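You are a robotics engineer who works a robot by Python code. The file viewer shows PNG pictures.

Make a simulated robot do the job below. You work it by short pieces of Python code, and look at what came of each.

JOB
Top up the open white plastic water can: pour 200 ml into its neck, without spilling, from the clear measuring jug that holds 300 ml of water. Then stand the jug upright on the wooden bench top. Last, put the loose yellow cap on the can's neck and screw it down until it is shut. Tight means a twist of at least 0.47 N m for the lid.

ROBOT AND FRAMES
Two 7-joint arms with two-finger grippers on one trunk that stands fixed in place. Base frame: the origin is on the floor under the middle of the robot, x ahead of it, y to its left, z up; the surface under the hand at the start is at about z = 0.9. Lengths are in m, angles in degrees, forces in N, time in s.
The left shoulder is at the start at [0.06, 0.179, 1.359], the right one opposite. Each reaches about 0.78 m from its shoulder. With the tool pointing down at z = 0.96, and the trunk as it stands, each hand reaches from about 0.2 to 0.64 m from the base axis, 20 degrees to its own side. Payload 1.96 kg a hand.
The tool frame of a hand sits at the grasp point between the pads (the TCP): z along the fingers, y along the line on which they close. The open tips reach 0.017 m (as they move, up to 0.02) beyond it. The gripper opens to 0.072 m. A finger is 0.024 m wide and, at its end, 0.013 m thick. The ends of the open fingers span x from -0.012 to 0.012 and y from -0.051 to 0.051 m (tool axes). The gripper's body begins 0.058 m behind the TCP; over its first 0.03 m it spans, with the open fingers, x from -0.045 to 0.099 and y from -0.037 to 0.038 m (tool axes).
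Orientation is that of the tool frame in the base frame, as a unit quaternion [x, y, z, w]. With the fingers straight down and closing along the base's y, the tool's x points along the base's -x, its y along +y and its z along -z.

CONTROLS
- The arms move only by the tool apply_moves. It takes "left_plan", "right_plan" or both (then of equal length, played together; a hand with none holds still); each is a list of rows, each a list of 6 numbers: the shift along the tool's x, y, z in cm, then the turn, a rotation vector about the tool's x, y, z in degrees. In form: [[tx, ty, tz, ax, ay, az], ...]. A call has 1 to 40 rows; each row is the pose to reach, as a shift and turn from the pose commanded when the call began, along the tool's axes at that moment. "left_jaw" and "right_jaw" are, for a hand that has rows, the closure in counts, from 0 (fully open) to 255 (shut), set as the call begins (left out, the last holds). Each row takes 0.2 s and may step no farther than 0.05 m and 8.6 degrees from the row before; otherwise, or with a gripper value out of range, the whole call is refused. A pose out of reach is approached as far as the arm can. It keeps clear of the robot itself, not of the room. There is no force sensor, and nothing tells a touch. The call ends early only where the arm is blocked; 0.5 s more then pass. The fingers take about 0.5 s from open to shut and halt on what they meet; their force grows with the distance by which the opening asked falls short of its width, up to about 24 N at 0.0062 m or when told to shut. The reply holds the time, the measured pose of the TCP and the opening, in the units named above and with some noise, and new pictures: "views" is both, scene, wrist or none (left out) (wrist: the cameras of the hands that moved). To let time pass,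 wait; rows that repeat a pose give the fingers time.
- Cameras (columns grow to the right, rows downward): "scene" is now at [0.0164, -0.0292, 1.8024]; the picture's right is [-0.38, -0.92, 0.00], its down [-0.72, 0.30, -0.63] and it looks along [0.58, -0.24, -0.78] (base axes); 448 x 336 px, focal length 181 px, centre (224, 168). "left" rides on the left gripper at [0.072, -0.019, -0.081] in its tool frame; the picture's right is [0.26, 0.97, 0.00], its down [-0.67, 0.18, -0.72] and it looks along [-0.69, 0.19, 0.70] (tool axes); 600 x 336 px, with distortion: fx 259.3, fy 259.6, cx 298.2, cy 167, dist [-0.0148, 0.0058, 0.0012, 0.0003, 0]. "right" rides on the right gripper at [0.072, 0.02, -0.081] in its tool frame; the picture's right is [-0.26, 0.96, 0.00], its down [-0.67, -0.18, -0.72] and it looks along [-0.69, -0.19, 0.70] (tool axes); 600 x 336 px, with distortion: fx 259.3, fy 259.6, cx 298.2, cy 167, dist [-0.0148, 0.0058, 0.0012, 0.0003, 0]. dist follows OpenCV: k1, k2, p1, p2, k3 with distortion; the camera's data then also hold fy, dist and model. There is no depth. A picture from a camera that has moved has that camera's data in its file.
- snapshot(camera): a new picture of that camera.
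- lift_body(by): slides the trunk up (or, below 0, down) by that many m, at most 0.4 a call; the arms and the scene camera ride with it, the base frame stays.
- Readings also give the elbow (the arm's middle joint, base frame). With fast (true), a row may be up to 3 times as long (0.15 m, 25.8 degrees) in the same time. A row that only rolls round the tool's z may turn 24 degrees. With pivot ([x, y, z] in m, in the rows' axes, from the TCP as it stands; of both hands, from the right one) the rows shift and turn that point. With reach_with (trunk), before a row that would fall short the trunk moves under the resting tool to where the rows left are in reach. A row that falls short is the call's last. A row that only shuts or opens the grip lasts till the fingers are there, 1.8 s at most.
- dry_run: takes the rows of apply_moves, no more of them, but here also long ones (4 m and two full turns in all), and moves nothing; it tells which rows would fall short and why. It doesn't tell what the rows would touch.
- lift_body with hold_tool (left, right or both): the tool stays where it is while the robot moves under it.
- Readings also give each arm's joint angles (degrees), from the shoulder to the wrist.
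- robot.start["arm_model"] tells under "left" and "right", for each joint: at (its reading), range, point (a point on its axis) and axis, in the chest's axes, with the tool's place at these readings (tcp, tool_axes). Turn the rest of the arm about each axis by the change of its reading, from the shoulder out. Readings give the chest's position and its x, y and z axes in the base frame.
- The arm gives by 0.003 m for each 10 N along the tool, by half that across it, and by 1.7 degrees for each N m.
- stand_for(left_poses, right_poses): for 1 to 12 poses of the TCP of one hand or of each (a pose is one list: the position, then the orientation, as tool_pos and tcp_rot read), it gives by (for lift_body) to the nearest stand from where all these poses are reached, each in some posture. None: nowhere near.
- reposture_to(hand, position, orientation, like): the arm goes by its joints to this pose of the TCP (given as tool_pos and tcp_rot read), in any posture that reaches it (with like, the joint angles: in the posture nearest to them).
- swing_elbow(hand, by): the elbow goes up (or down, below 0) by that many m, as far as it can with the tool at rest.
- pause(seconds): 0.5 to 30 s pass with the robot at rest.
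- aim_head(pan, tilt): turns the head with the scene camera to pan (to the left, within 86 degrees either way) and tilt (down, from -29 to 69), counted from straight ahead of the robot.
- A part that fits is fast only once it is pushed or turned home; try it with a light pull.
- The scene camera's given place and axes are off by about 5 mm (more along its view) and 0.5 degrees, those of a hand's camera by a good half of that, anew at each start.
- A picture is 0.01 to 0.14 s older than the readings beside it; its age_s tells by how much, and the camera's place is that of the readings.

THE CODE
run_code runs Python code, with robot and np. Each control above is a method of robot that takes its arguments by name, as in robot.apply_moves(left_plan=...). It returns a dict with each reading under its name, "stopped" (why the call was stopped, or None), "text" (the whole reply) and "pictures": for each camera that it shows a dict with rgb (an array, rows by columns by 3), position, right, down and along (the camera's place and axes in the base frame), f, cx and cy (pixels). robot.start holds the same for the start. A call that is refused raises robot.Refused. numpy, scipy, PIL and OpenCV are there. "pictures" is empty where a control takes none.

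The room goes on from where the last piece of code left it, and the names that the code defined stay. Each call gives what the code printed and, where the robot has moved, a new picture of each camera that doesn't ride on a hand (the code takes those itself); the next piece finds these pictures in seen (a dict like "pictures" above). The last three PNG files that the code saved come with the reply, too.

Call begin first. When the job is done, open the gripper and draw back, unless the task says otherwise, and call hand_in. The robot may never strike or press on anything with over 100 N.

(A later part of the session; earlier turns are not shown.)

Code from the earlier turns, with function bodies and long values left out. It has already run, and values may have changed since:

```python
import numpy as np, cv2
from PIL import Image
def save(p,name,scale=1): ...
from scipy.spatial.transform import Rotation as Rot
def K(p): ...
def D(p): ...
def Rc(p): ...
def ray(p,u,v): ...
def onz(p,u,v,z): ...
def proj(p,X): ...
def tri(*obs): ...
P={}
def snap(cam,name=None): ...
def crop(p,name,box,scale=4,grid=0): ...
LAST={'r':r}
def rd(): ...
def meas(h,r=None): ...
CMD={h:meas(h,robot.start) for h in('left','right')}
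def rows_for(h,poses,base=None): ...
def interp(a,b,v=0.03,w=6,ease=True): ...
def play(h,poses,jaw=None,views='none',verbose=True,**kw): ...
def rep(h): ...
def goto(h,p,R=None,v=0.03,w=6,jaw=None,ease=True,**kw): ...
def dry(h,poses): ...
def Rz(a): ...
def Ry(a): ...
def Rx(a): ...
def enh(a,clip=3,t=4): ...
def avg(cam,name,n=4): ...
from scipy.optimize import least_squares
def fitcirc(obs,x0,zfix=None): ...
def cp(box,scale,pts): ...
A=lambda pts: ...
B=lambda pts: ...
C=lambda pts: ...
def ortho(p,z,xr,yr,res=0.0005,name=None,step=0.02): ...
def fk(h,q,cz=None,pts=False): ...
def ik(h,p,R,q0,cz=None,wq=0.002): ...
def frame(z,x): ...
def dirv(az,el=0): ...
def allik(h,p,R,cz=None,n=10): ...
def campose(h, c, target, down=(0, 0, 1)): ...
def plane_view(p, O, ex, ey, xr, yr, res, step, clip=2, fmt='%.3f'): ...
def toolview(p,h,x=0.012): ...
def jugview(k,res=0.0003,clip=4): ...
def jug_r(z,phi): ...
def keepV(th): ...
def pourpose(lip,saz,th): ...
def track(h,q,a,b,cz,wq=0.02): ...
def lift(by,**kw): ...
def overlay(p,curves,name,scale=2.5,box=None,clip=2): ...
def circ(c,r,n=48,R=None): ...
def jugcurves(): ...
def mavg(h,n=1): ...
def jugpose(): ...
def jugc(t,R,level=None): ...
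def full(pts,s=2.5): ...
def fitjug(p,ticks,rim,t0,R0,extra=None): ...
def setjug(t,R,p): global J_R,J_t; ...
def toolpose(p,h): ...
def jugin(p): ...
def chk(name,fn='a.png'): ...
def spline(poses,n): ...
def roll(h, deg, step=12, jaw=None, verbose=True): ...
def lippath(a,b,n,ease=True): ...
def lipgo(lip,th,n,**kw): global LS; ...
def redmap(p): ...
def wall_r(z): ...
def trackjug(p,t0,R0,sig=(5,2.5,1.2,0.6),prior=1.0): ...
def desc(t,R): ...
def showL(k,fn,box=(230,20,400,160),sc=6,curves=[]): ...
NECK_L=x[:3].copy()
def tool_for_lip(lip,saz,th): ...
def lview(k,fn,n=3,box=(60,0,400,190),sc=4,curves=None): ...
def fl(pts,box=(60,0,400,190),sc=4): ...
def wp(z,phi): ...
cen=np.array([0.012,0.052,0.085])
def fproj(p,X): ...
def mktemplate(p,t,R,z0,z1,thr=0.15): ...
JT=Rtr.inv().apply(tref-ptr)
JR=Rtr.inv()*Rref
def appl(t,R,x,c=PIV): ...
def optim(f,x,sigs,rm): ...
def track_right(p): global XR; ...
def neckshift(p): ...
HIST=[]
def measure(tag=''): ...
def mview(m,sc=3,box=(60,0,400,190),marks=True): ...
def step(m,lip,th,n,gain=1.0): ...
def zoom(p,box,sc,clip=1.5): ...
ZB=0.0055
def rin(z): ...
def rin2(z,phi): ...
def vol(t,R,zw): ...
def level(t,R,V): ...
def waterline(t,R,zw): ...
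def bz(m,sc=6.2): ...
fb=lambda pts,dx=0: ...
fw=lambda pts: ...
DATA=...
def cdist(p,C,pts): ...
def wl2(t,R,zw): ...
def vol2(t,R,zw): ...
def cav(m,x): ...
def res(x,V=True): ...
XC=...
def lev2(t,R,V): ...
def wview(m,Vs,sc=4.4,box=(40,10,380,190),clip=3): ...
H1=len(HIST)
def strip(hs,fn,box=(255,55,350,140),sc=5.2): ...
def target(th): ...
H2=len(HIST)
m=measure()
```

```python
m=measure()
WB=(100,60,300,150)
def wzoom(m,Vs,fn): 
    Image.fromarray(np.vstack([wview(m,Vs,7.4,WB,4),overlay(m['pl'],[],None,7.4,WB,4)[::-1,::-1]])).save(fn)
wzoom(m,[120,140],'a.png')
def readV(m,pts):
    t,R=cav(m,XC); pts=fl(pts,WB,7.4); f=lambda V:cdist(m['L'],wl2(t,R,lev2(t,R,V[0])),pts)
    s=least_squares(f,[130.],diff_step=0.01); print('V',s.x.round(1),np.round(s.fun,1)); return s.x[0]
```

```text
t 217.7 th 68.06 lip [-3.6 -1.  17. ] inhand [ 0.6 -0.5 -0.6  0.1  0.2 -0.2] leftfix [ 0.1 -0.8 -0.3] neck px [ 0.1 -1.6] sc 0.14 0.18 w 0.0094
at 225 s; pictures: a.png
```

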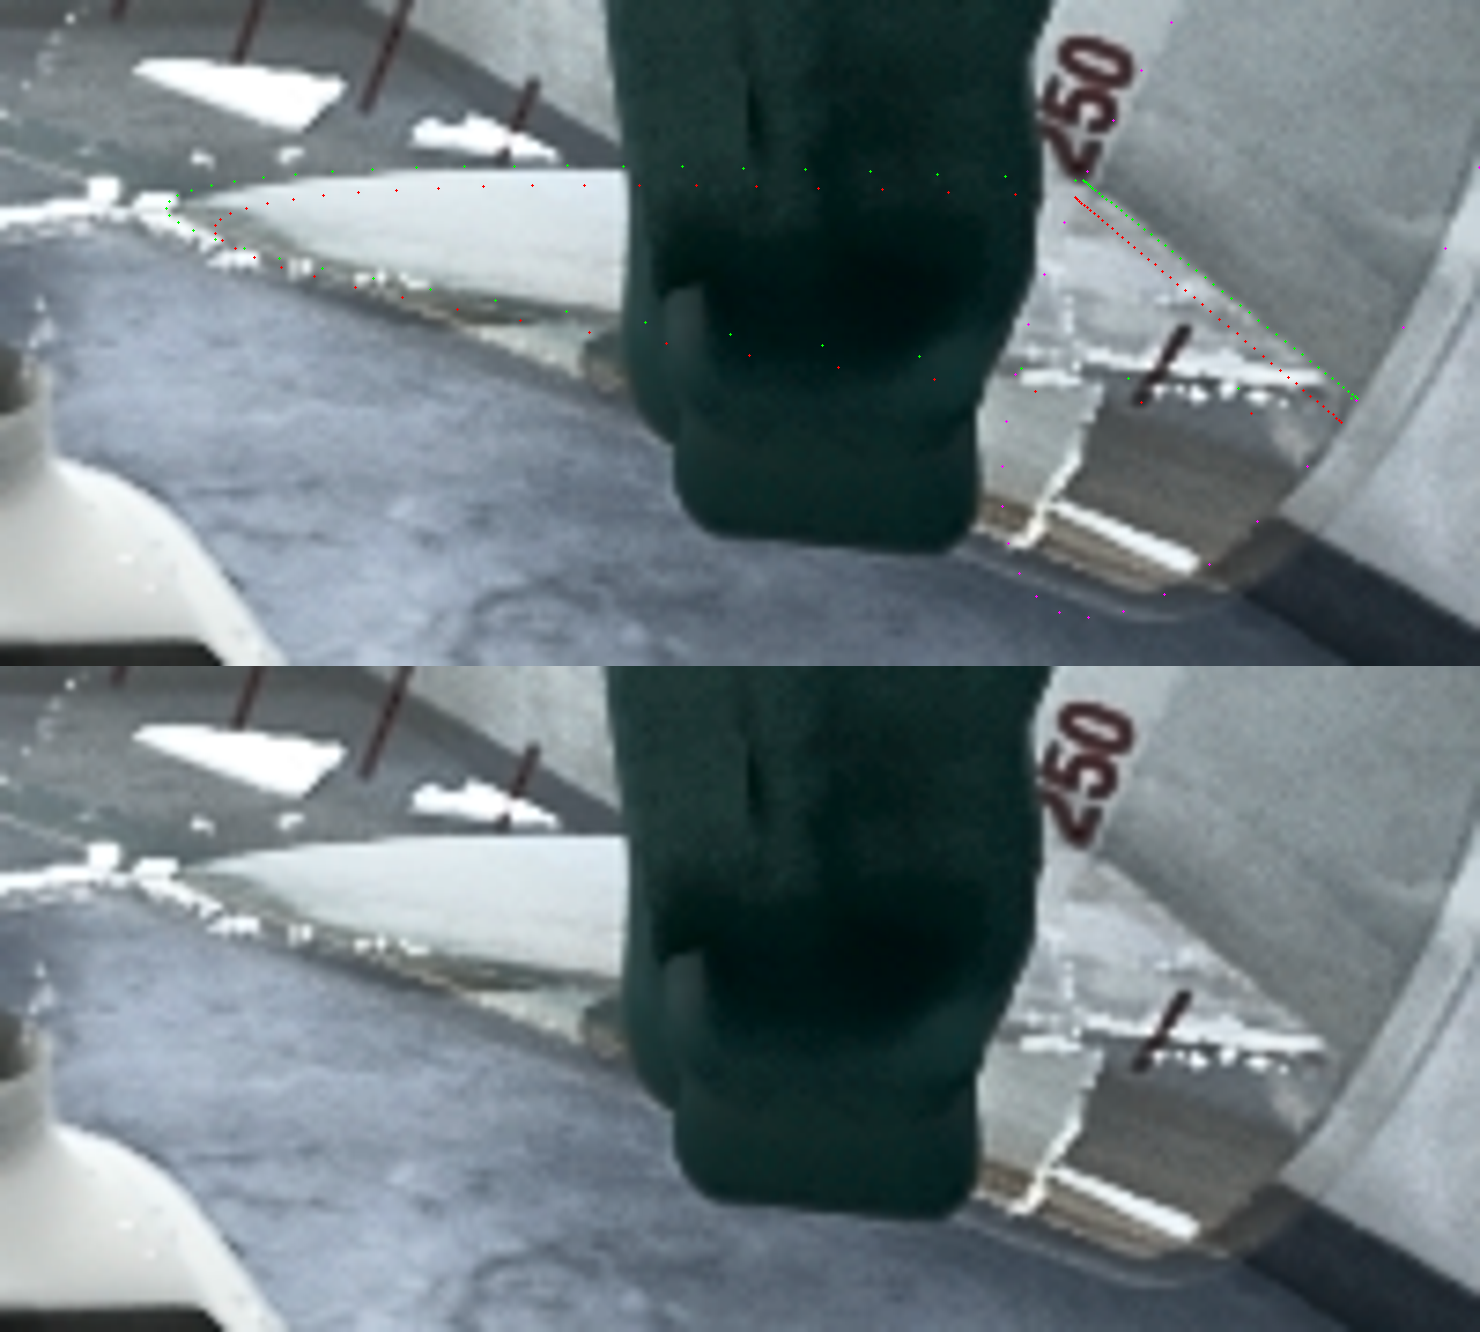

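```python
mD=HIST[-1]; mC=HIST[H2-1]
fc=lambda pts: fl(pts,(40,40,200,150),8); fd=lambda pts: fl([(x,y-666) for x,y in pts],WB,7.4); fw2=lambda pts: fl(pts,(40,10,380,190),4.4)
DATA[0].update(sil=fb([(0,735),(350,0),(500,145),(620,258)])+fw([(1090,58)]),obot=fb([(400,735),(520,640),(620,540),(680,380)]),V=300,
   tk=[(125,*fb([(173,661)])),(250,*fb([(56,556)])),(1000,*fw([(600,203)])),(875,*fw([(660,258)])),(750,*fw([(723,313)]))])
DATA[1].update(sil=fb([(744,592),(1230,0),(1340,66)],744)+fw2([(600,395),(750,490)]),obot=fb([(1150,650),(1290,520),(1400,350),(1432,200)],744),V=300,
   tk=[(125,*fb([(982,550)],744)),(250,*fb([(851,464)],744)),(1000,*fw([(585,210)])),(875,*fw([(651,252)])),(750,*fw([(722,297)]))])
DATA[2:]=[dict(m=mC,bot=fc([(860,60),(845,180),(790,330),(700,470),(630,590),(530,690),(440,170),(500,70)]),wl=fc([(425,220),(560,340),(695,455),(320,428),(480,440),(620,450)])+fw2([(520,290),(660,279),(540,350),(700,380)]),
   sil=fc([(80,617),(250,695),(380,750)])+fw2([(560,380),(1040,12),(1200,90)]),obot=fc([(600,695),(700,590),(830,390),(905,180),(918,60)]),V=None,rim=[],
   tk=[(125,*fc([(408,547)])),(1000,*fw2([(430,194)])),(750,*fw2([(573,270)])),(625,*fw2([(651,306)]))]),
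  dict(m=mD,bot=fd([(1470,900),(1410,1000),(1340,1090),(1280,1170),(1220,1240),(1100,840),(1150,720)]),wl=fd([(1095,855),(1200,945),(1340,1060),(1030,1038),(1180,1050),(1290,1058),(500,975),(610,985),(300,925),(260,855),(400,840),(600,835)]),
   sil=fd([(400,995),(620,1093),(980,1222),(1100,1275)])+fw2([(1100,5),(1220,42)]),obot=fd([(1290,1225),(1380,1110),(1460,975)]),V=None,rim=[],
   tk=[(125,*fd([(1140,1070)])),(750,*fd([(365,777)])),(1000,*fw2([(423,188)]))])]
JP=dict(r0=0.0495,k=0.05)
def rin(z): return JP['r0']+JP['k']*(z-ZB)
def wl2(t,R,zw):
    n=R.as_matrix()[2]; ph=np.radians(np.arange(-179,180,2.)); c=n[0]*np.cos(ph)+n[1]*np.sin(ph)
    z=(zw-t[2]-c*(JP['r0']-JP['k']*ZB))/(n[2]+JP['k']*c); r_=rin(z); pts=np.c_[r_*np.cos(ph),r_*np.sin(ph),z]
    low=z<ZB; pts[low,2]=ZB
    if low.any(): pts[low,0]=(zw-t[2]-n[1]*pts[low,1]-n[2]*ZB)/n[0]
    ok=~low|(np.hypot(pts[:,0],pts[:,1])<=rin(ZB)); return t+R.apply(pts[ok])
def zV(V): 
    r0,k=JP['r0'],JP['k']; return ZB+((3*k*V*1e-6/np.pi+r0**3)**(1/3)-r0)/k
def sildist(L,t,R,pts,th):
    out=[]
    for u,v in pts:
        o,d=ray(L,u,v); o=R.inv().apply(o-t); d=R.inv().apply(d); s=np.linspace(0.15,0.4,1000); X=o+s[:,None]*d
        e=np.hypot(X[:,0],X[:,1])-rin(X[:,2])-th; i=e.argmin(); out.append(e[i]/s[i]*260*1.15)
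    return out
def res(x,useV=True):
    JP['r0']=0.0495+x[6]*.001; JP['k']=0.05+x[7]*.01; th=0.002+x[8]*.001; tb=0.003+x[9]*.001
    out=list(x[:3]/3)+list(x[3:6]/6)+[x[6]/1,x[7]/1,x[8]/.7,x[9]/1.5]
    for i,d in enumerate(DATA):
        t,R=cav(d['m'],x); L=d['m']['L']; V=x[10+i]*10; zw=lev2(t,R,V)
        out+=list(np.array(cdist(L,circ(t+R.apply([0,0,ZB]),rin(ZB),90,R),d['bot']))*.7)+cdist(L,wl2(t,R,zw),d['wl'])+sildist(L,t,R,d['sil'],th)
        out+=list(np.array(cdist(L,circ(t+R.apply([0,0,ZB-tb]),rin(ZB)+th,90,R),d['obot']))*.5)
        for Vt,uv in d['tk']:
            z=zV(Vt); out+=list((fproj(L,(t+R.apply([(rin(z)+th)*np.cos(np.radians(65)),(rin(z)+th)*np.sin(np.radians(65)),z]))[None])[0]-uv)*1.0)
        if d['V'] and useV: out.append((V-300)/2)
    return out
for useV in(False,True):
    s=least_squares(res,np.r_[XC[:6],0.01,0.01,0.01,0.01,30,30,18.7,13.7],args=(useV,),diff_step=None,x_scale=1,jac='3-point'); x=s.x; res(x)
    print(np.round(x,2),'rms',np.sqrt(np.mean(s.fun**2)).round(2),JP); desc(*cav(mD,x))
XC=x
Image.fromarray(wview(mD,[x[13]*10])).save('a.png')
```

```text
[-0.99  1.22  1.3   0.26 -7.92 -3.81 -1.02  0.05 -0.43 -0.13 29.56 28.87
 17.82 12.42] rms 0.83 {'r0': np.float64(0.04848357897787177), 'k': np.float64(0.050502810921461874)}
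tilt 69.27 toward az -18.4; spout side roll 1.1; lip [0.5957 0.0413 1.1686] lip-neck mm [-6.3 -4.7  7.6]
[-0.66  1.4   1.5   0.42 -8.3  -3.6  -0.78 -0.27 -0.56 -0.   29.97 29.75
 18.18 12.73] rms 0.85 {'r0': np.float64(0.04872164338247932), 'k': np.float64(0.04725822517521182)}
tilt 69.46 toward az -18.8; spout side roll 1.4; lip [0.5954 0.0408 1.168 ] lip-neck mm [-6.6 -5.2  7. ]
at 225 s; pictures: a.png
```

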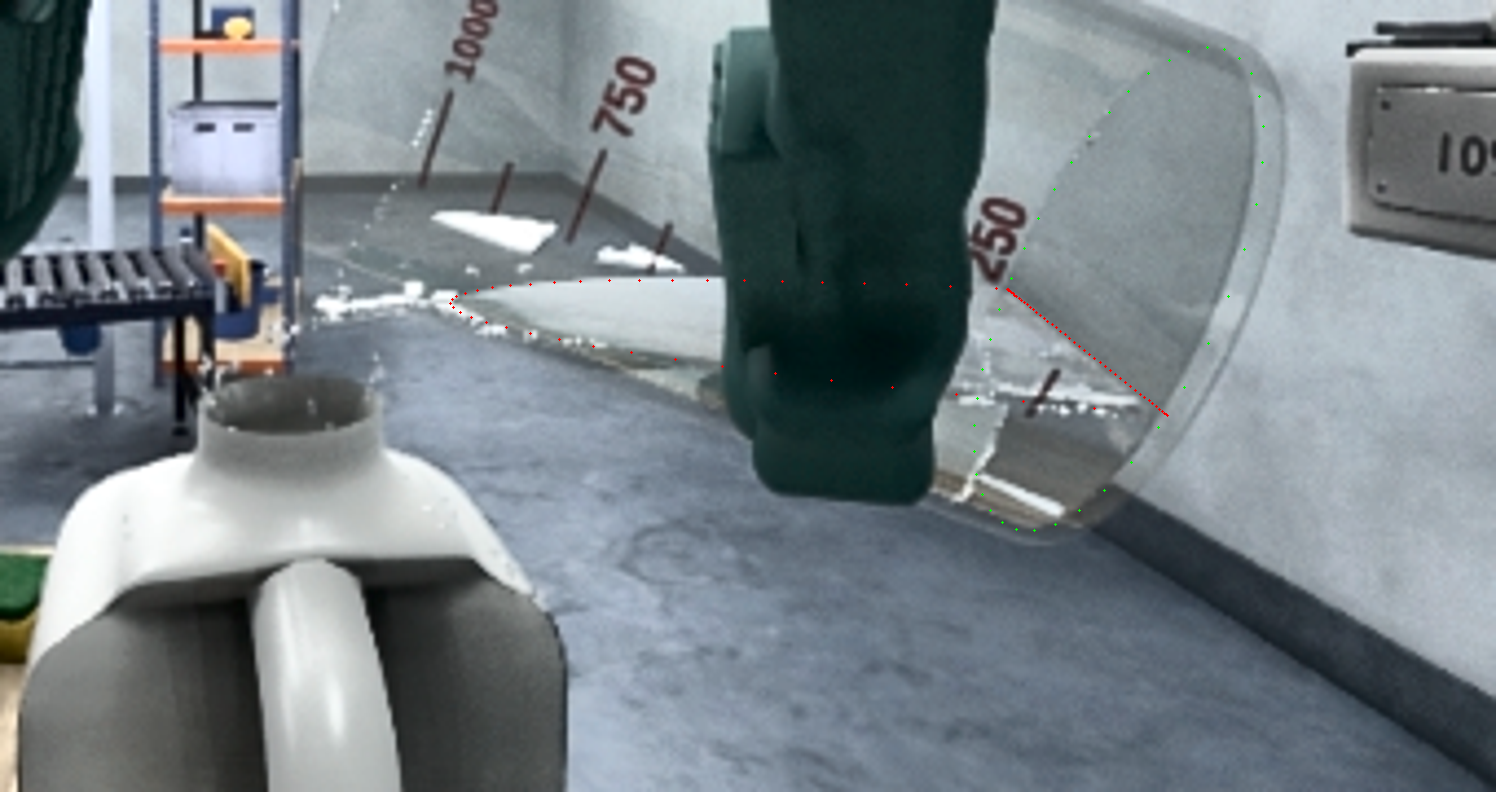

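```python
def target(th): return NECK_L-0.0035*dirv(-18)+[0,0,0.0168]
H3=len(HIST)
for th,n in((69.1,4),(69.7,4)):
    step(m,target(th),th,n,0.7); m=measure()
m=measure()
strip(HIST[H3:],'b.png')
wzoom(m,[100,115],'a.png')
```

```text
t 229.3 th 69.04 lip [-2.9  0.9 18.5] inhand [ 0.2 -0.7 -0.6  0.2  0.3 -0.2] leftfix [ 1.3 -1.2 -0.1] neck px [ 0.1 -1.6] sc 0.13 0.18 w 0.0094
 t 232.0 th 69.49 lip [-3.1  1.8 17.3] inhand [ 0.1 -0.7 -0.6  0.2  0.3 -0.1] leftfix [ 0.8 -0.5 -0.1] neck px [ 0.1 -1.6] sc 0.13 0.19 w 0.0094
 t 232.0 th 69.48 lip [-3.4  1.5 17.4] inhand [ 0.3 -0.7 -0.7  0.1  0.3 -0.1] leftfix [ 0.8 -0.6 -0.1] neck px [ 0.1 -1.6] sc 0.13 0.18 w 0.0094
at 235 s; pictures: scene, b.png, a.png
```

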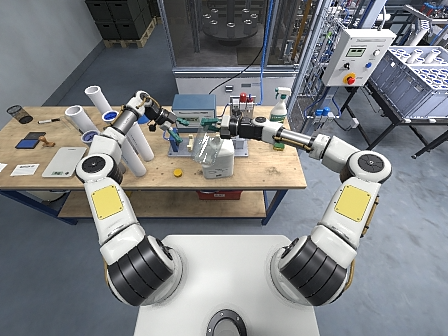

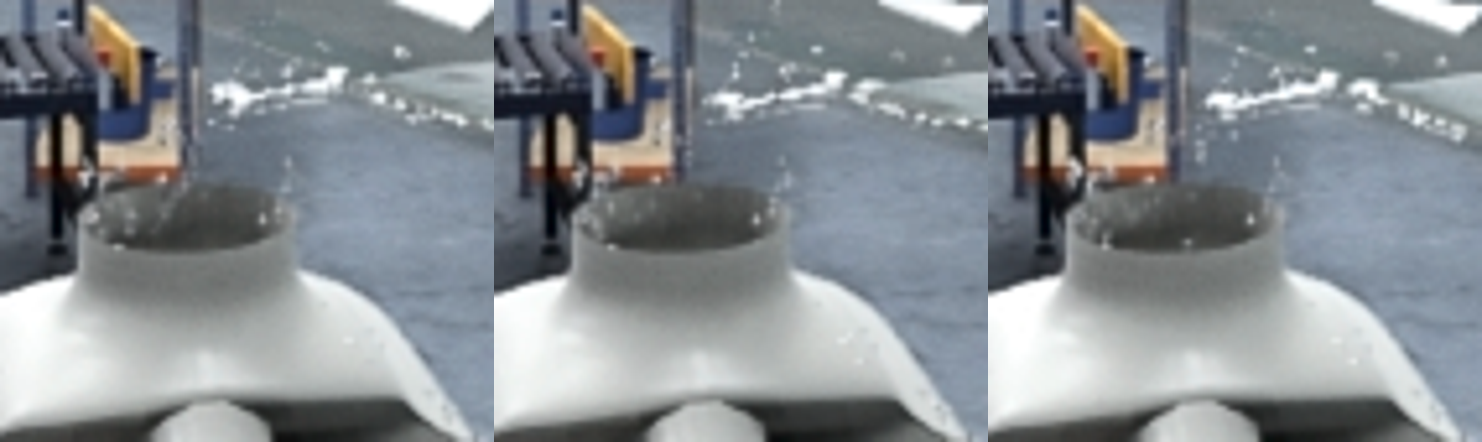

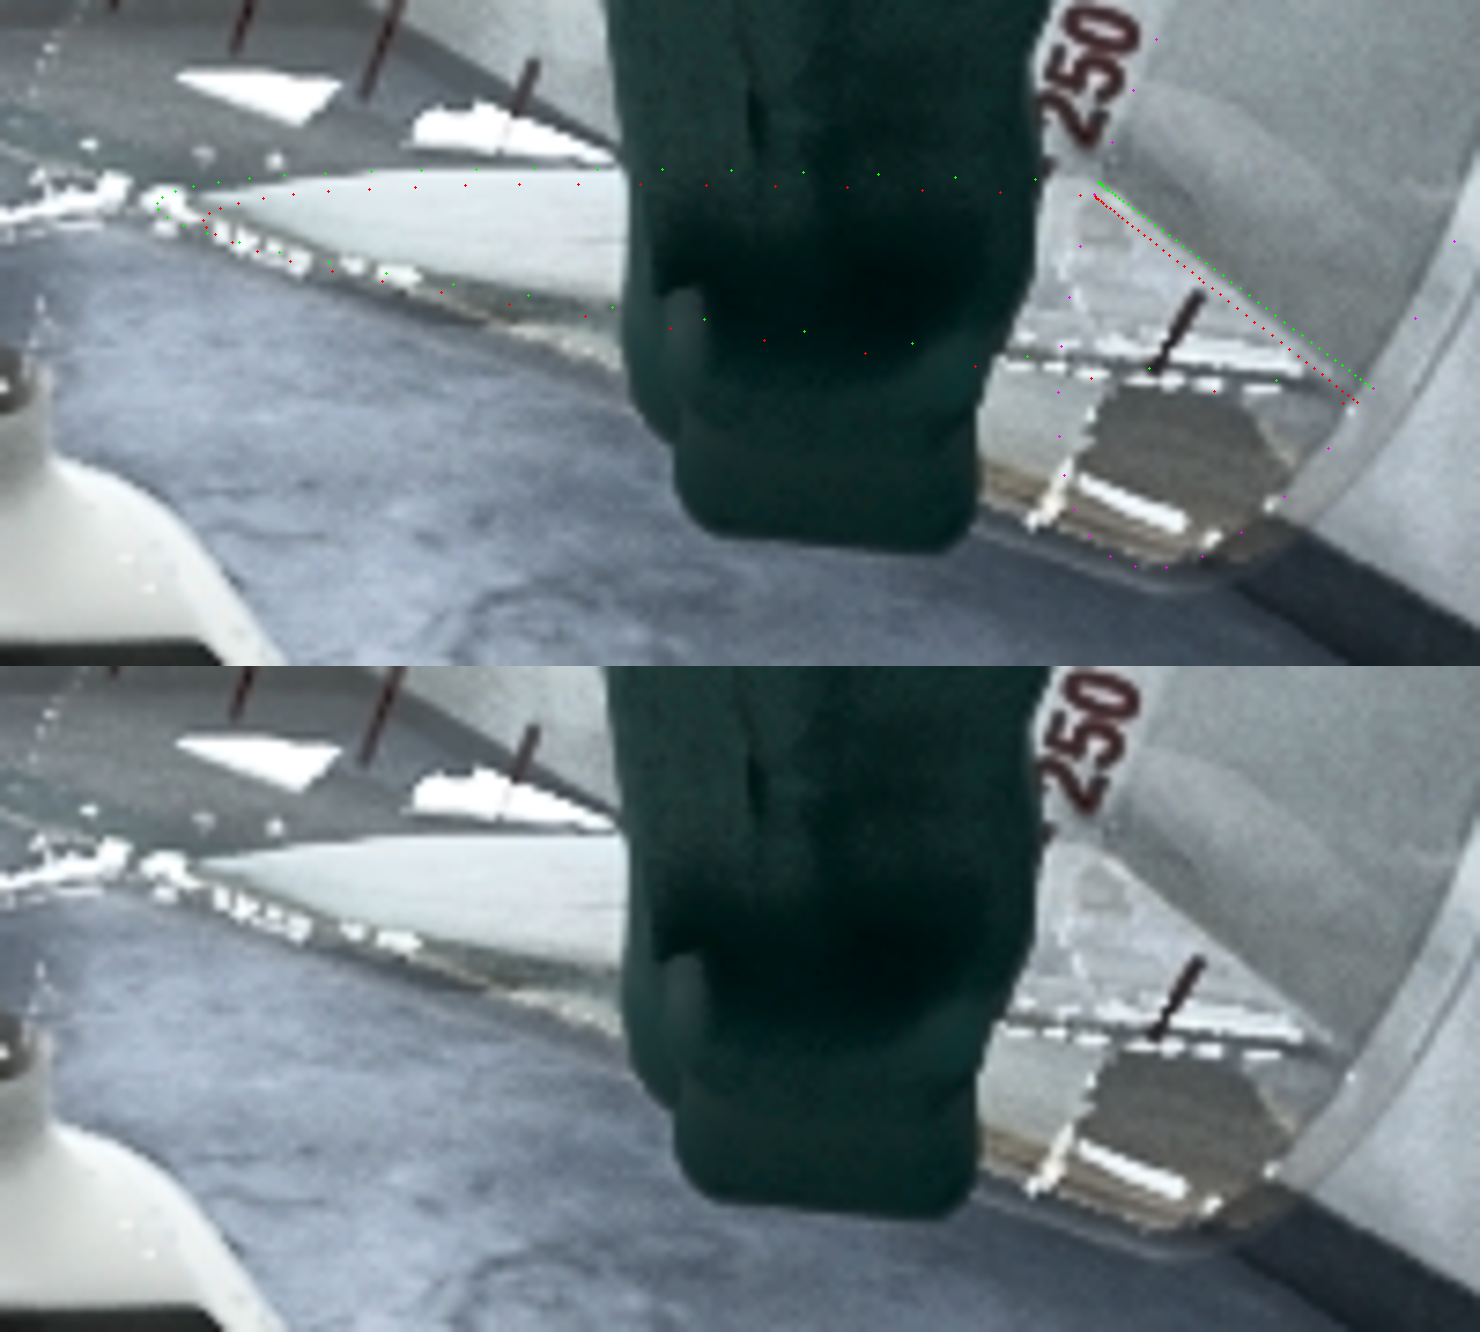

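```python
H4=len(HIST)
step(m,target(70.2),70.2,4,0.7); m=measure()
r=robot.pause(seconds=1.5); LAST['r']=r
m=measure()
strip(HIST[H4:],'b.png')
wzoom(m,[90,105],'a.png')
```

```text
t 237.1 th 70.40 lip [-3.5  0.1 15. ] inhand [ 0.2 -0.7 -0.7  0.2  0.3 -0.1] leftfix [ 0.4  0.2 -0.2] neck px [ 0.1 -1.6] sc 0.12 0.18 w 0.0094
 t 240.2 th 70.36 lip [-3.7 -0.2 15.1] inhand [ 0.3 -0.7 -0.8  0.1  0.3 -0.1] leftfix [ 0.5  0.  -0.3] neck px [ 0.1 -1.6] sc 0.12 0.17 w 0.0094
at 242 s; pictures: scene, b.png, a.png
```

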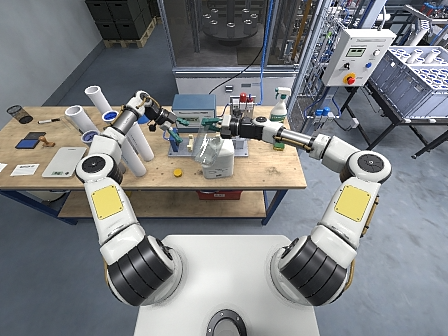

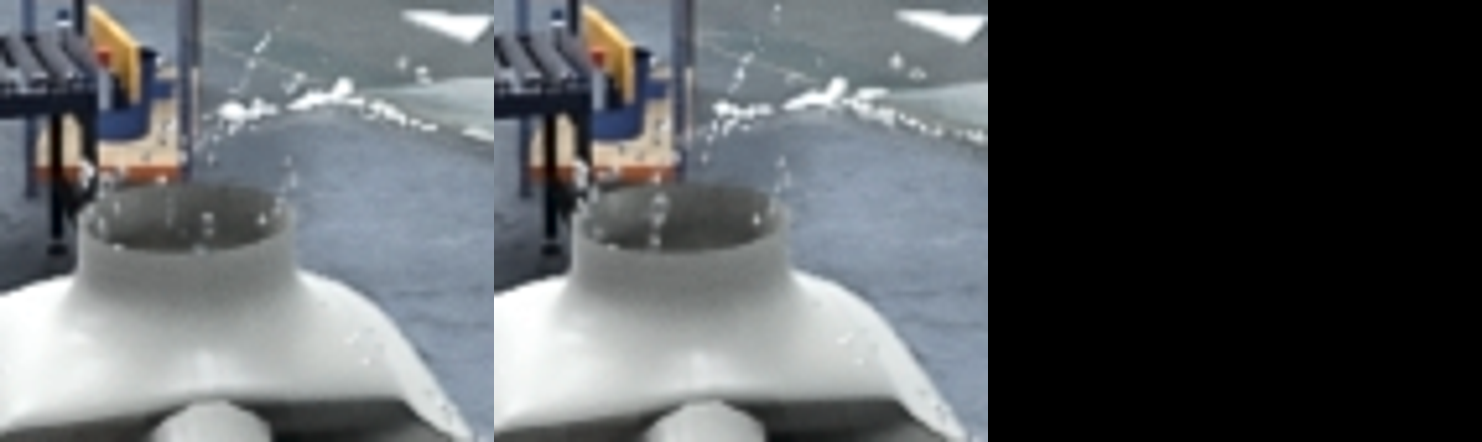

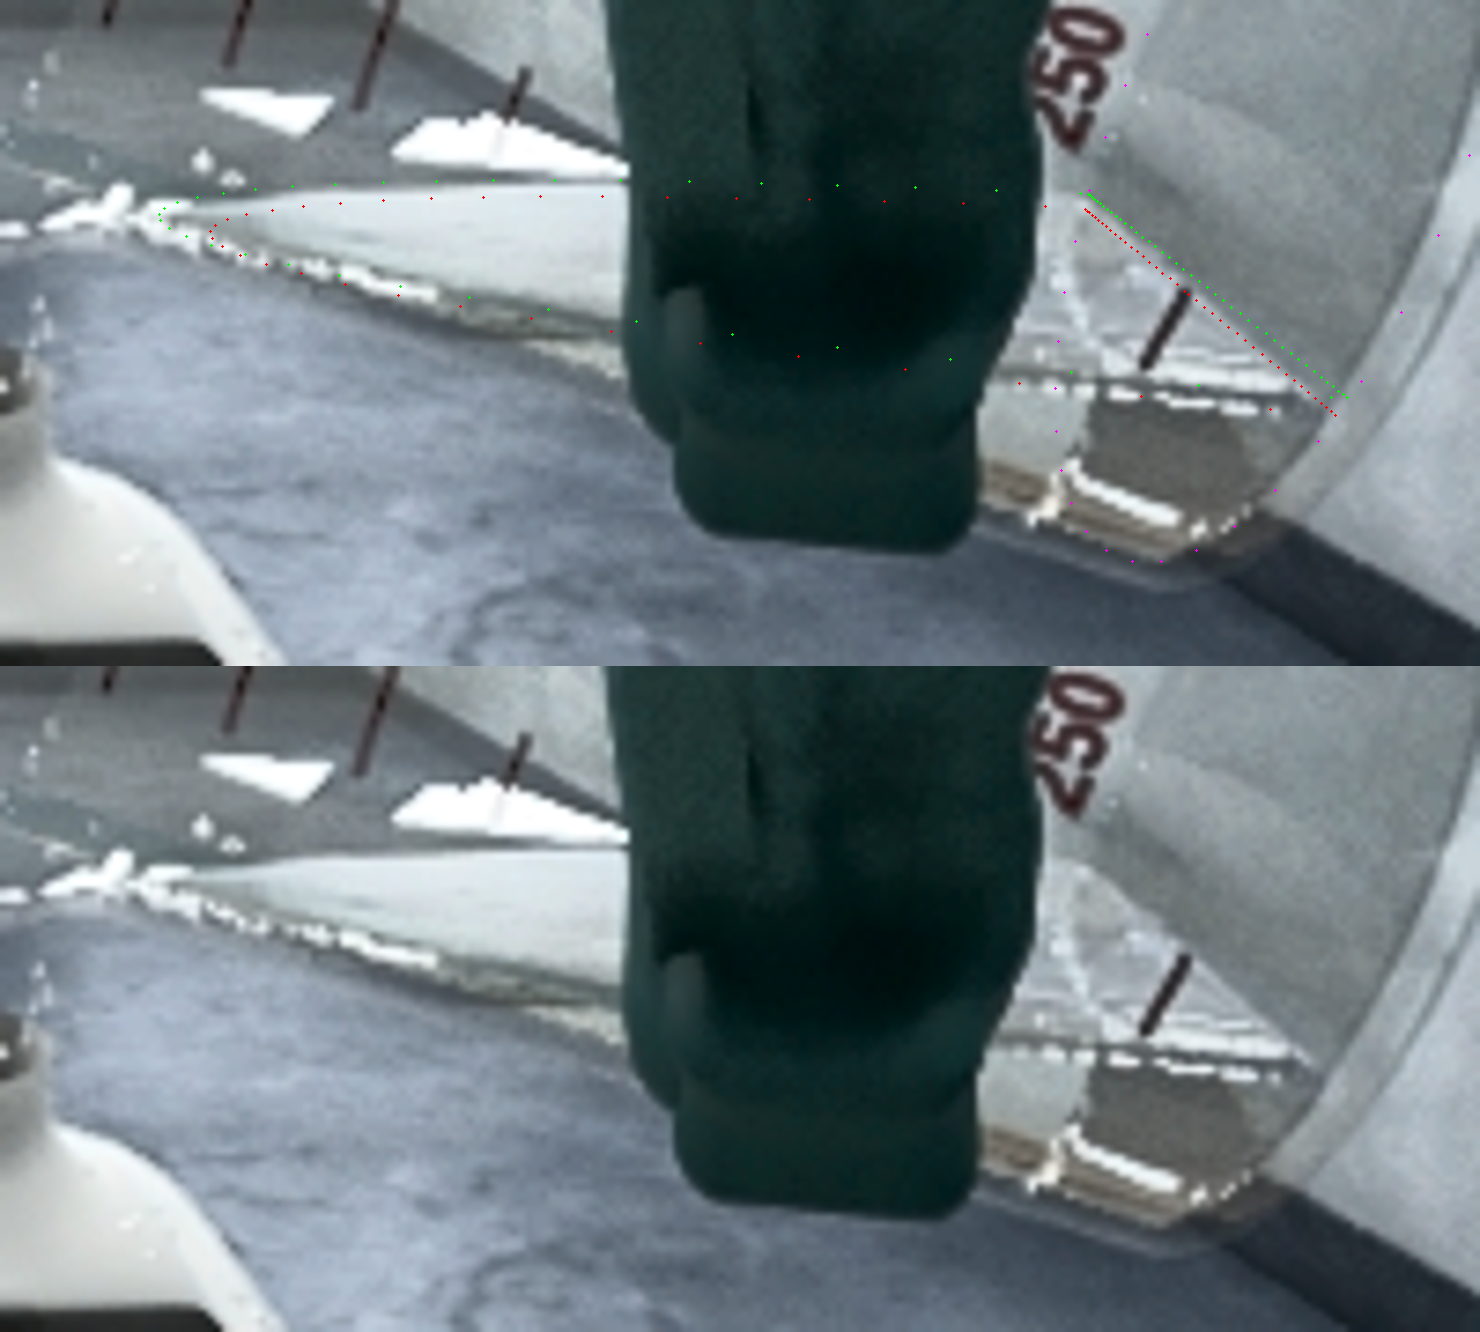

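```python
H5=len(HIST)
step(m,NECK_L-0.001*dirv(-18)+[0,0,0.018],66,4,1.0)
r=robot.pause(seconds=2.0); LAST['r']=r; m=measure()
step(m,NECK_L+0.002*dirv(-18)+[0,0,0.023],59,8,1.0)
r=robot.pause(seconds=2.0); LAST['r']=r; m=measure()
step(m,NECK_L+0.003*dirv(-18)+[0,0,0.036],50,10,1.0)
r=robot.pause(seconds=1.5); LAST['r']=r; m=measure()
strip(HIST[H5:],'b.png')
Image.fromarray(wview(m,[100],4.4,(40,0,380,190))).save('a.png')
```

```text
t 248.8 th 66.27 lip [-0.9 -0.1 18.4] inhand [ 0.3 -0.7 -0.8  0.1  0.3 -0.1] leftfix [-0.2 -1.  -0.1] neck px [ 0.1 -1.6] sc 0.15 0.16 w 0.0094
 t 252.8 th 59.32 lip [ 1.   1.9 22.5] inhand [-0.3 -0.9 -0.8  0.3  0.3 -0.1] leftfix [ 0.7  0.  -0. ] neck px [ 0.1 -1.6] sc 0.19 0.19 w 0.0094
 t 256.8 th 50.31 lip [ 3.  -1.6 36.9] inhand [-0.5 -0.7 -1.   0.3  0.4 -0.1] leftfix [-0.6  0.4  0.2] neck px [ 0.1 -1.6] sc 0.21 0.18 w 0.0094
at 257 s; pictures: scene, b.png, a.png
```

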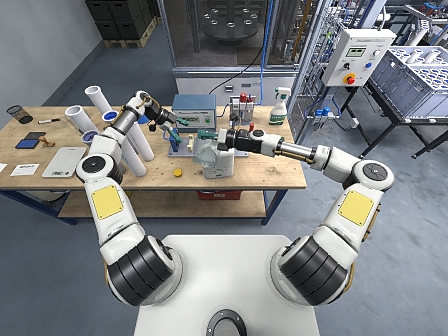

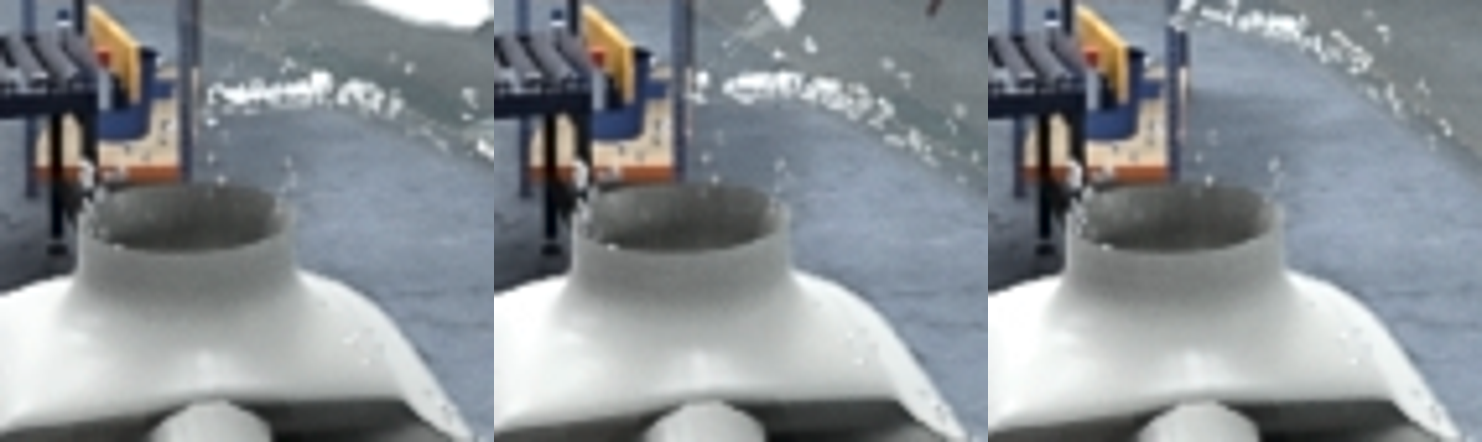

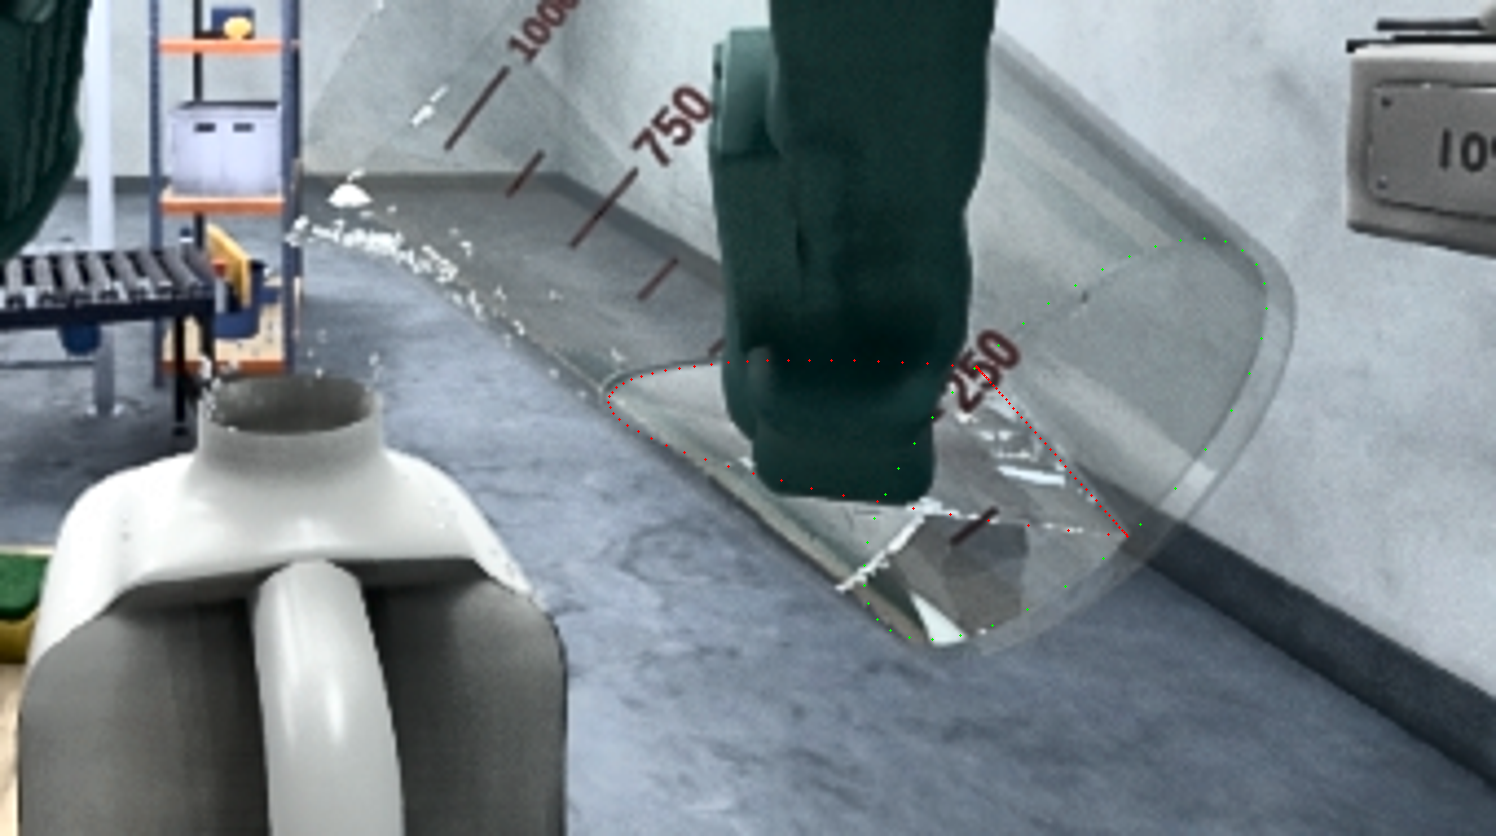

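```python
step(m,NECK_L+[-0.05,0.012,0.165],3.0,40,1.0); rep('right')
r=robot.pause(seconds=1.5); LAST['r']=r
pr=avg('right','r30',3); x,sr=track_right(pr); print(x,sr); pt,Rt=toolpose(pr,'right'); tj,Rj=appl(pt+Rt.apply(JT),Rt*JR,x); tj,Rj=appl(tj,Rj,XC[:6],cen); desc(tj,Rj); print(tj)
overlay(pr,[appl(pt+Rt.apply(JT),Rt*JR,x)[0]],'b.png',2)
zw=lev2(tj,Rj,100); print(zw)
c=np.array([0.545,0.305,zw+0.004]); LV5=campose('left',c,c+dirv(-106,18)); print(LV5[0])
goto('left',*LV5,v=0.015)
r=robot.pause(seconds=1.5); LAST['r']=r
p=avg('left','l20',8); lview('l20','a.png',0,box=(190,20,410,170),sc=6.5)
```

```text
right t 265.2 pos [0.3877 0.1004 1.3053] err mm [-0.3  0.5  1.5] rot err [-0.05  0.18  0.06] w 0.0094 q [55.1, 86.4, 85.0, 136.8, -11.1, -11.1, 108.1] elb [0.2424, -0.3789, 1.354] chest z 1.3395
[-0.2475  1.6746 -1.3785  0.1738  0.1139  0.0521] 0.18959198470526512
tilt 6.88 toward az -39.8; spout side roll 2.8; lip [0.5528 0.0516 1.3098] lip-neck mm [-49.2   5.6 148.8]
[0.4691 0.0822 1.1744]
1.192989040151406
[0.5149 0.203  1.2254]
left t 269.1 pos [0.5143 0.2018 1.2245] err mm [-0.6 -1.2 -0.9] rot err [ 0.01 -0.07 -0.25] w 0.072 q [54.9, 95.3, 93.1, 64.4, 146.1, -96.1, 71.8] elb [0.2417, 0.3812, 1.3175] chest z 1.3378
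at 271 s; pictures: scene, b.png, a.png
```

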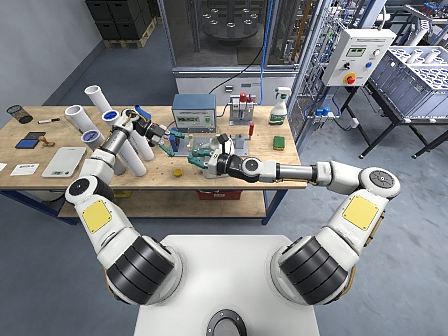

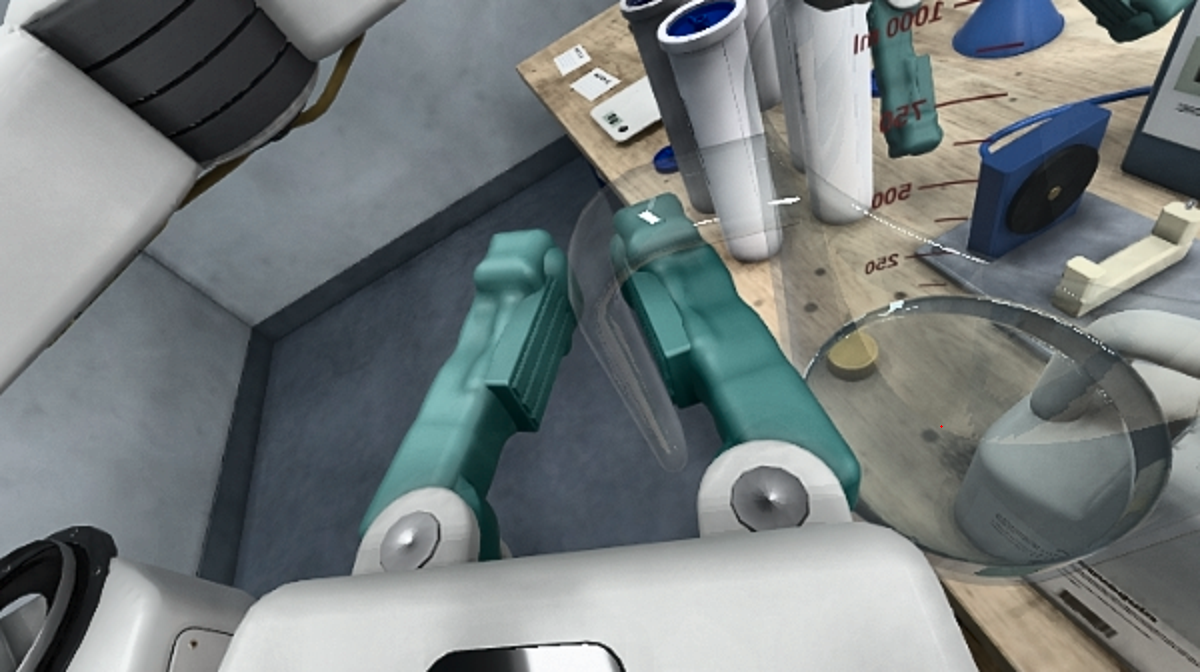

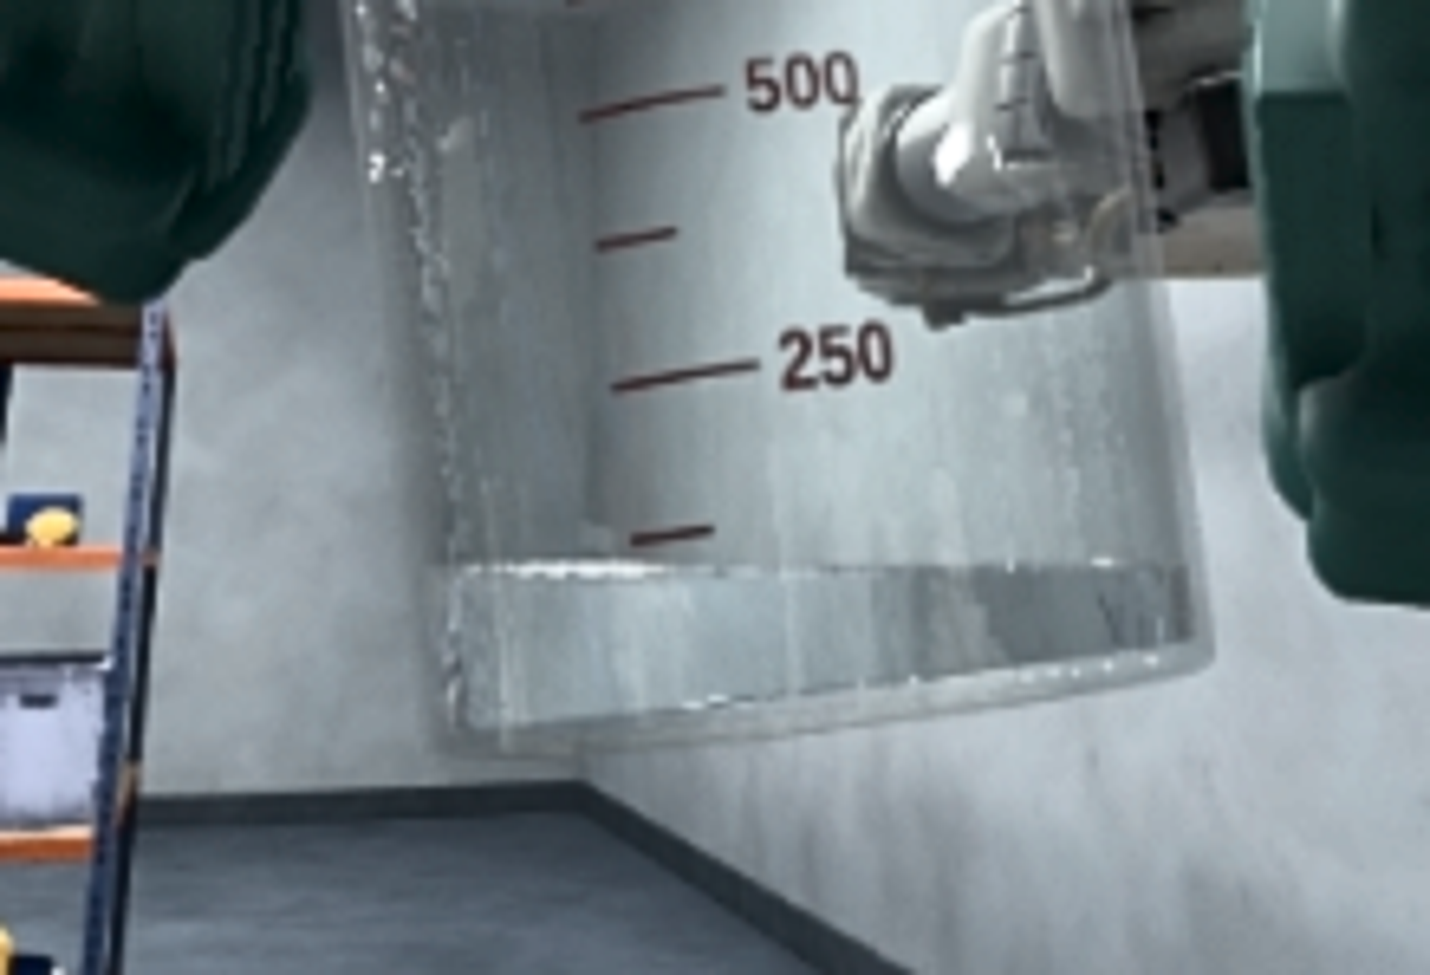

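```python
def fitfree(p,d,t0,R0,V0,th=0.0015,tb=0.003):
    def rs(x):
        t,R=appl(t0,R0,x[:6],cen); out=list(x[:3]/8)+list(x[3:6]/15); V=x[6]*10
        if d.get('bot'): out+=cdist(p,circ(t+R.apply([0,0,ZB]),rin(ZB),90,R),d['bot'])
        if d.get('wl'): out+=cdist(p,wl2(t,R,lev2(t,R,V)),d['wl'])
        if d.get('sil'): out+=sildist(p,t,R,d['sil'],th)
        for Vt,ph,uv in d['tk']:
            z=zV(Vt); out+=list(fproj(p,(t+R.apply([(rin(z)+th)*np.cos(np.radians(ph)),(rin(z)+th)*np.sin(np.radians(ph)),z]))[None])[0]-uv)
        return out
    s=least_squares(rs,np.r_[np.zeros(6)+.01,V0/10],jac='3-point'); t,R=appl(t0,R0,s.x[:6],cen)
    print('V',round(s.x[6]*10,1),np.round(s.x[:6],1),'rms',np.sqrt(np.mean(s.fun**2)).round(2)); desc(t,R); return t,R,s.x[6]*10
BU=(190,20,410,170); fu=lambda pts: fl(pts,BU,6.5)
d20=dict(bot=fu([(480,735),(560,727),(700,707),(850,689),(1000,668),(1130,649),(1190,638)]),wl=fu([(470,570),(700,571),(850,570),(1000,568),(1160,567)]),
  sil=fu([(430,720),(400,420),(350,80),(1215,620),(1168,290)]),tk=[(v,ph,fu([q])[0]) for v,ph,q in[(125,65,(632,542)),(125,75.5,(714,530)),(250,65,(612,388)),(250,83.5,(760,365)),(375,65,(597,246)),(375,75.5,(677,232)),(500,65,(581,119)),(500,83.5,(723,90))]])
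t20,R20,V20=fitfree(P['l20'],d20,tj,Rj,105)
lview('l20','a.png',0,box=BU,sc=6.5,curves=[wl2(t20,R20,lev2(t20,R20,V20))[::2],circ(t20+R20.apply([0,0,ZB]),rin(ZB),60,R20)])
```

```text
V 112.0 [ 1.8  0.9  0.9 -3.1 -0.   2.3] rms 0.43
tilt 8.56 toward az -48.3; spout side roll 4.7; lip [0.5512 0.0512 1.3096] lip-neck mm [-50.8   5.2 148.6]
at 271 s; pictures: a.png
```

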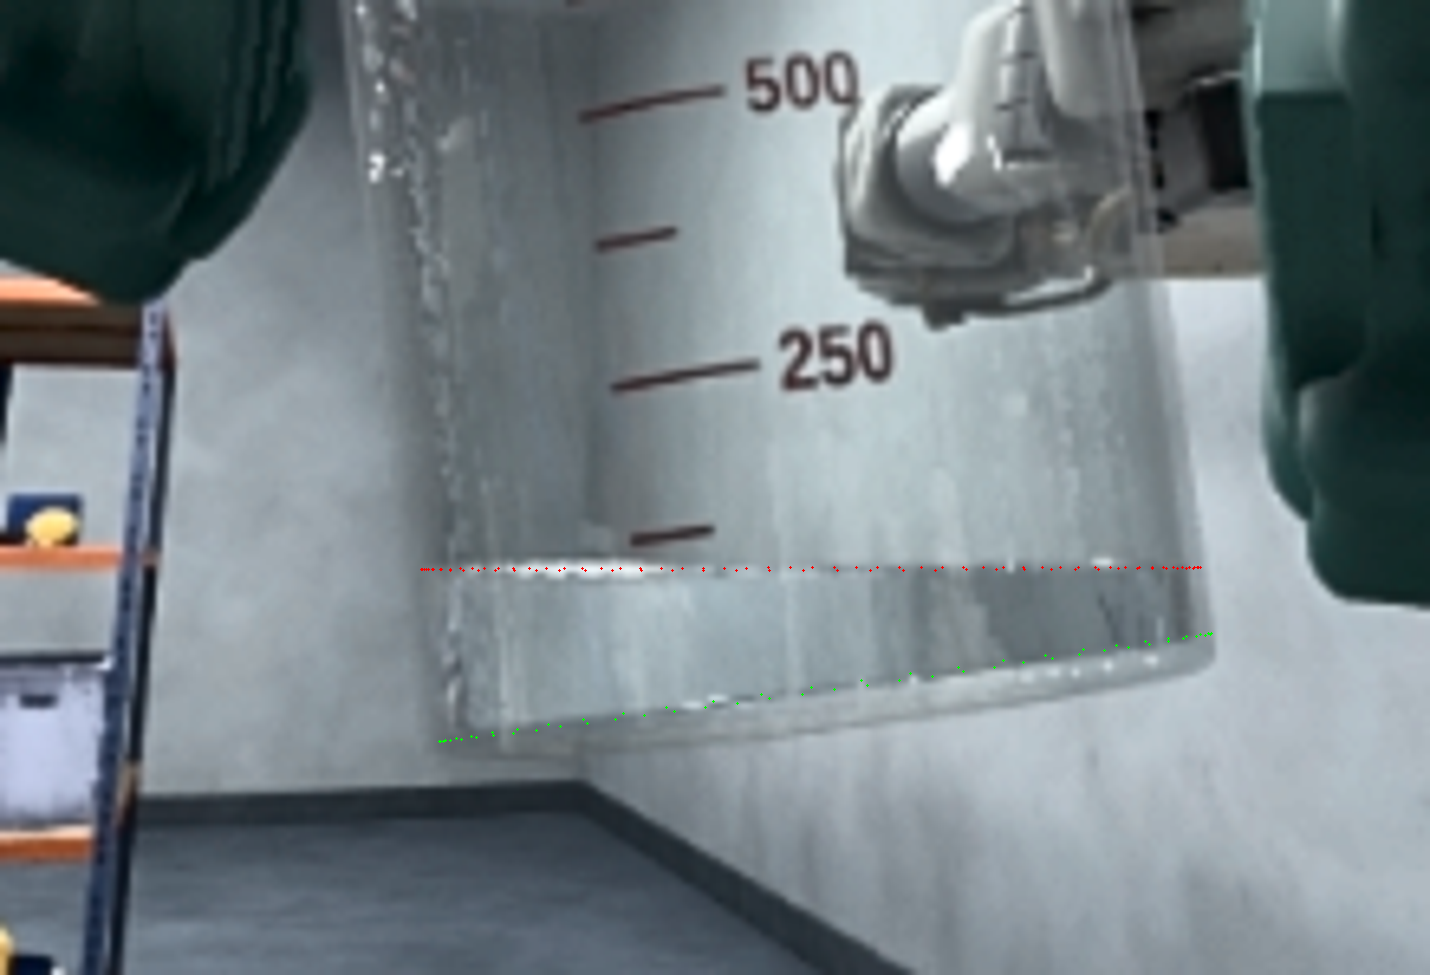

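```python
def level_jug(t,R,n=12):
    up=R.apply([0,0,1]); ax=np.cross(up,[0,0,1]); ang=np.arcsin(np.linalg.norm(ax)); ax/=np.linalg.norm(ax)
    p0,R0=CMD['right']; out=[]
    for i in range(1,n+1):
        s=i/n; s=s*s*(3-2*s); Q=Rot.from_rotvec(ax*ang*s); out.append((t+Q.apply(p0-t),Q*R0))
    play('right',out); return t,Q*R
t21,R21=level_jug(t20,R20)
r=robot.pause(seconds=3); LAST['r']=r
p=avg('left','l21',8); lview('l21','a.png',0,box=BU,sc=6.5)
pr=avg('right','r31',4); overlay(pr,[],'b.png',5,(330,0,600,300))
```

```text
right t 273.0 pos [0.3765 0.1127 1.2947] err mm [ 0.6 -0.9  1.7] rot err [ 0.09  0.19 -0.13] w 0.0094 q [51.5, 78.9, 84.0, 138.3, -10.0, -16.4, 105.9] elb [0.2526, -0.3632, 1.3866] chest z 1.3378
at 276 s; pictures: scene, a.png, b.png
```

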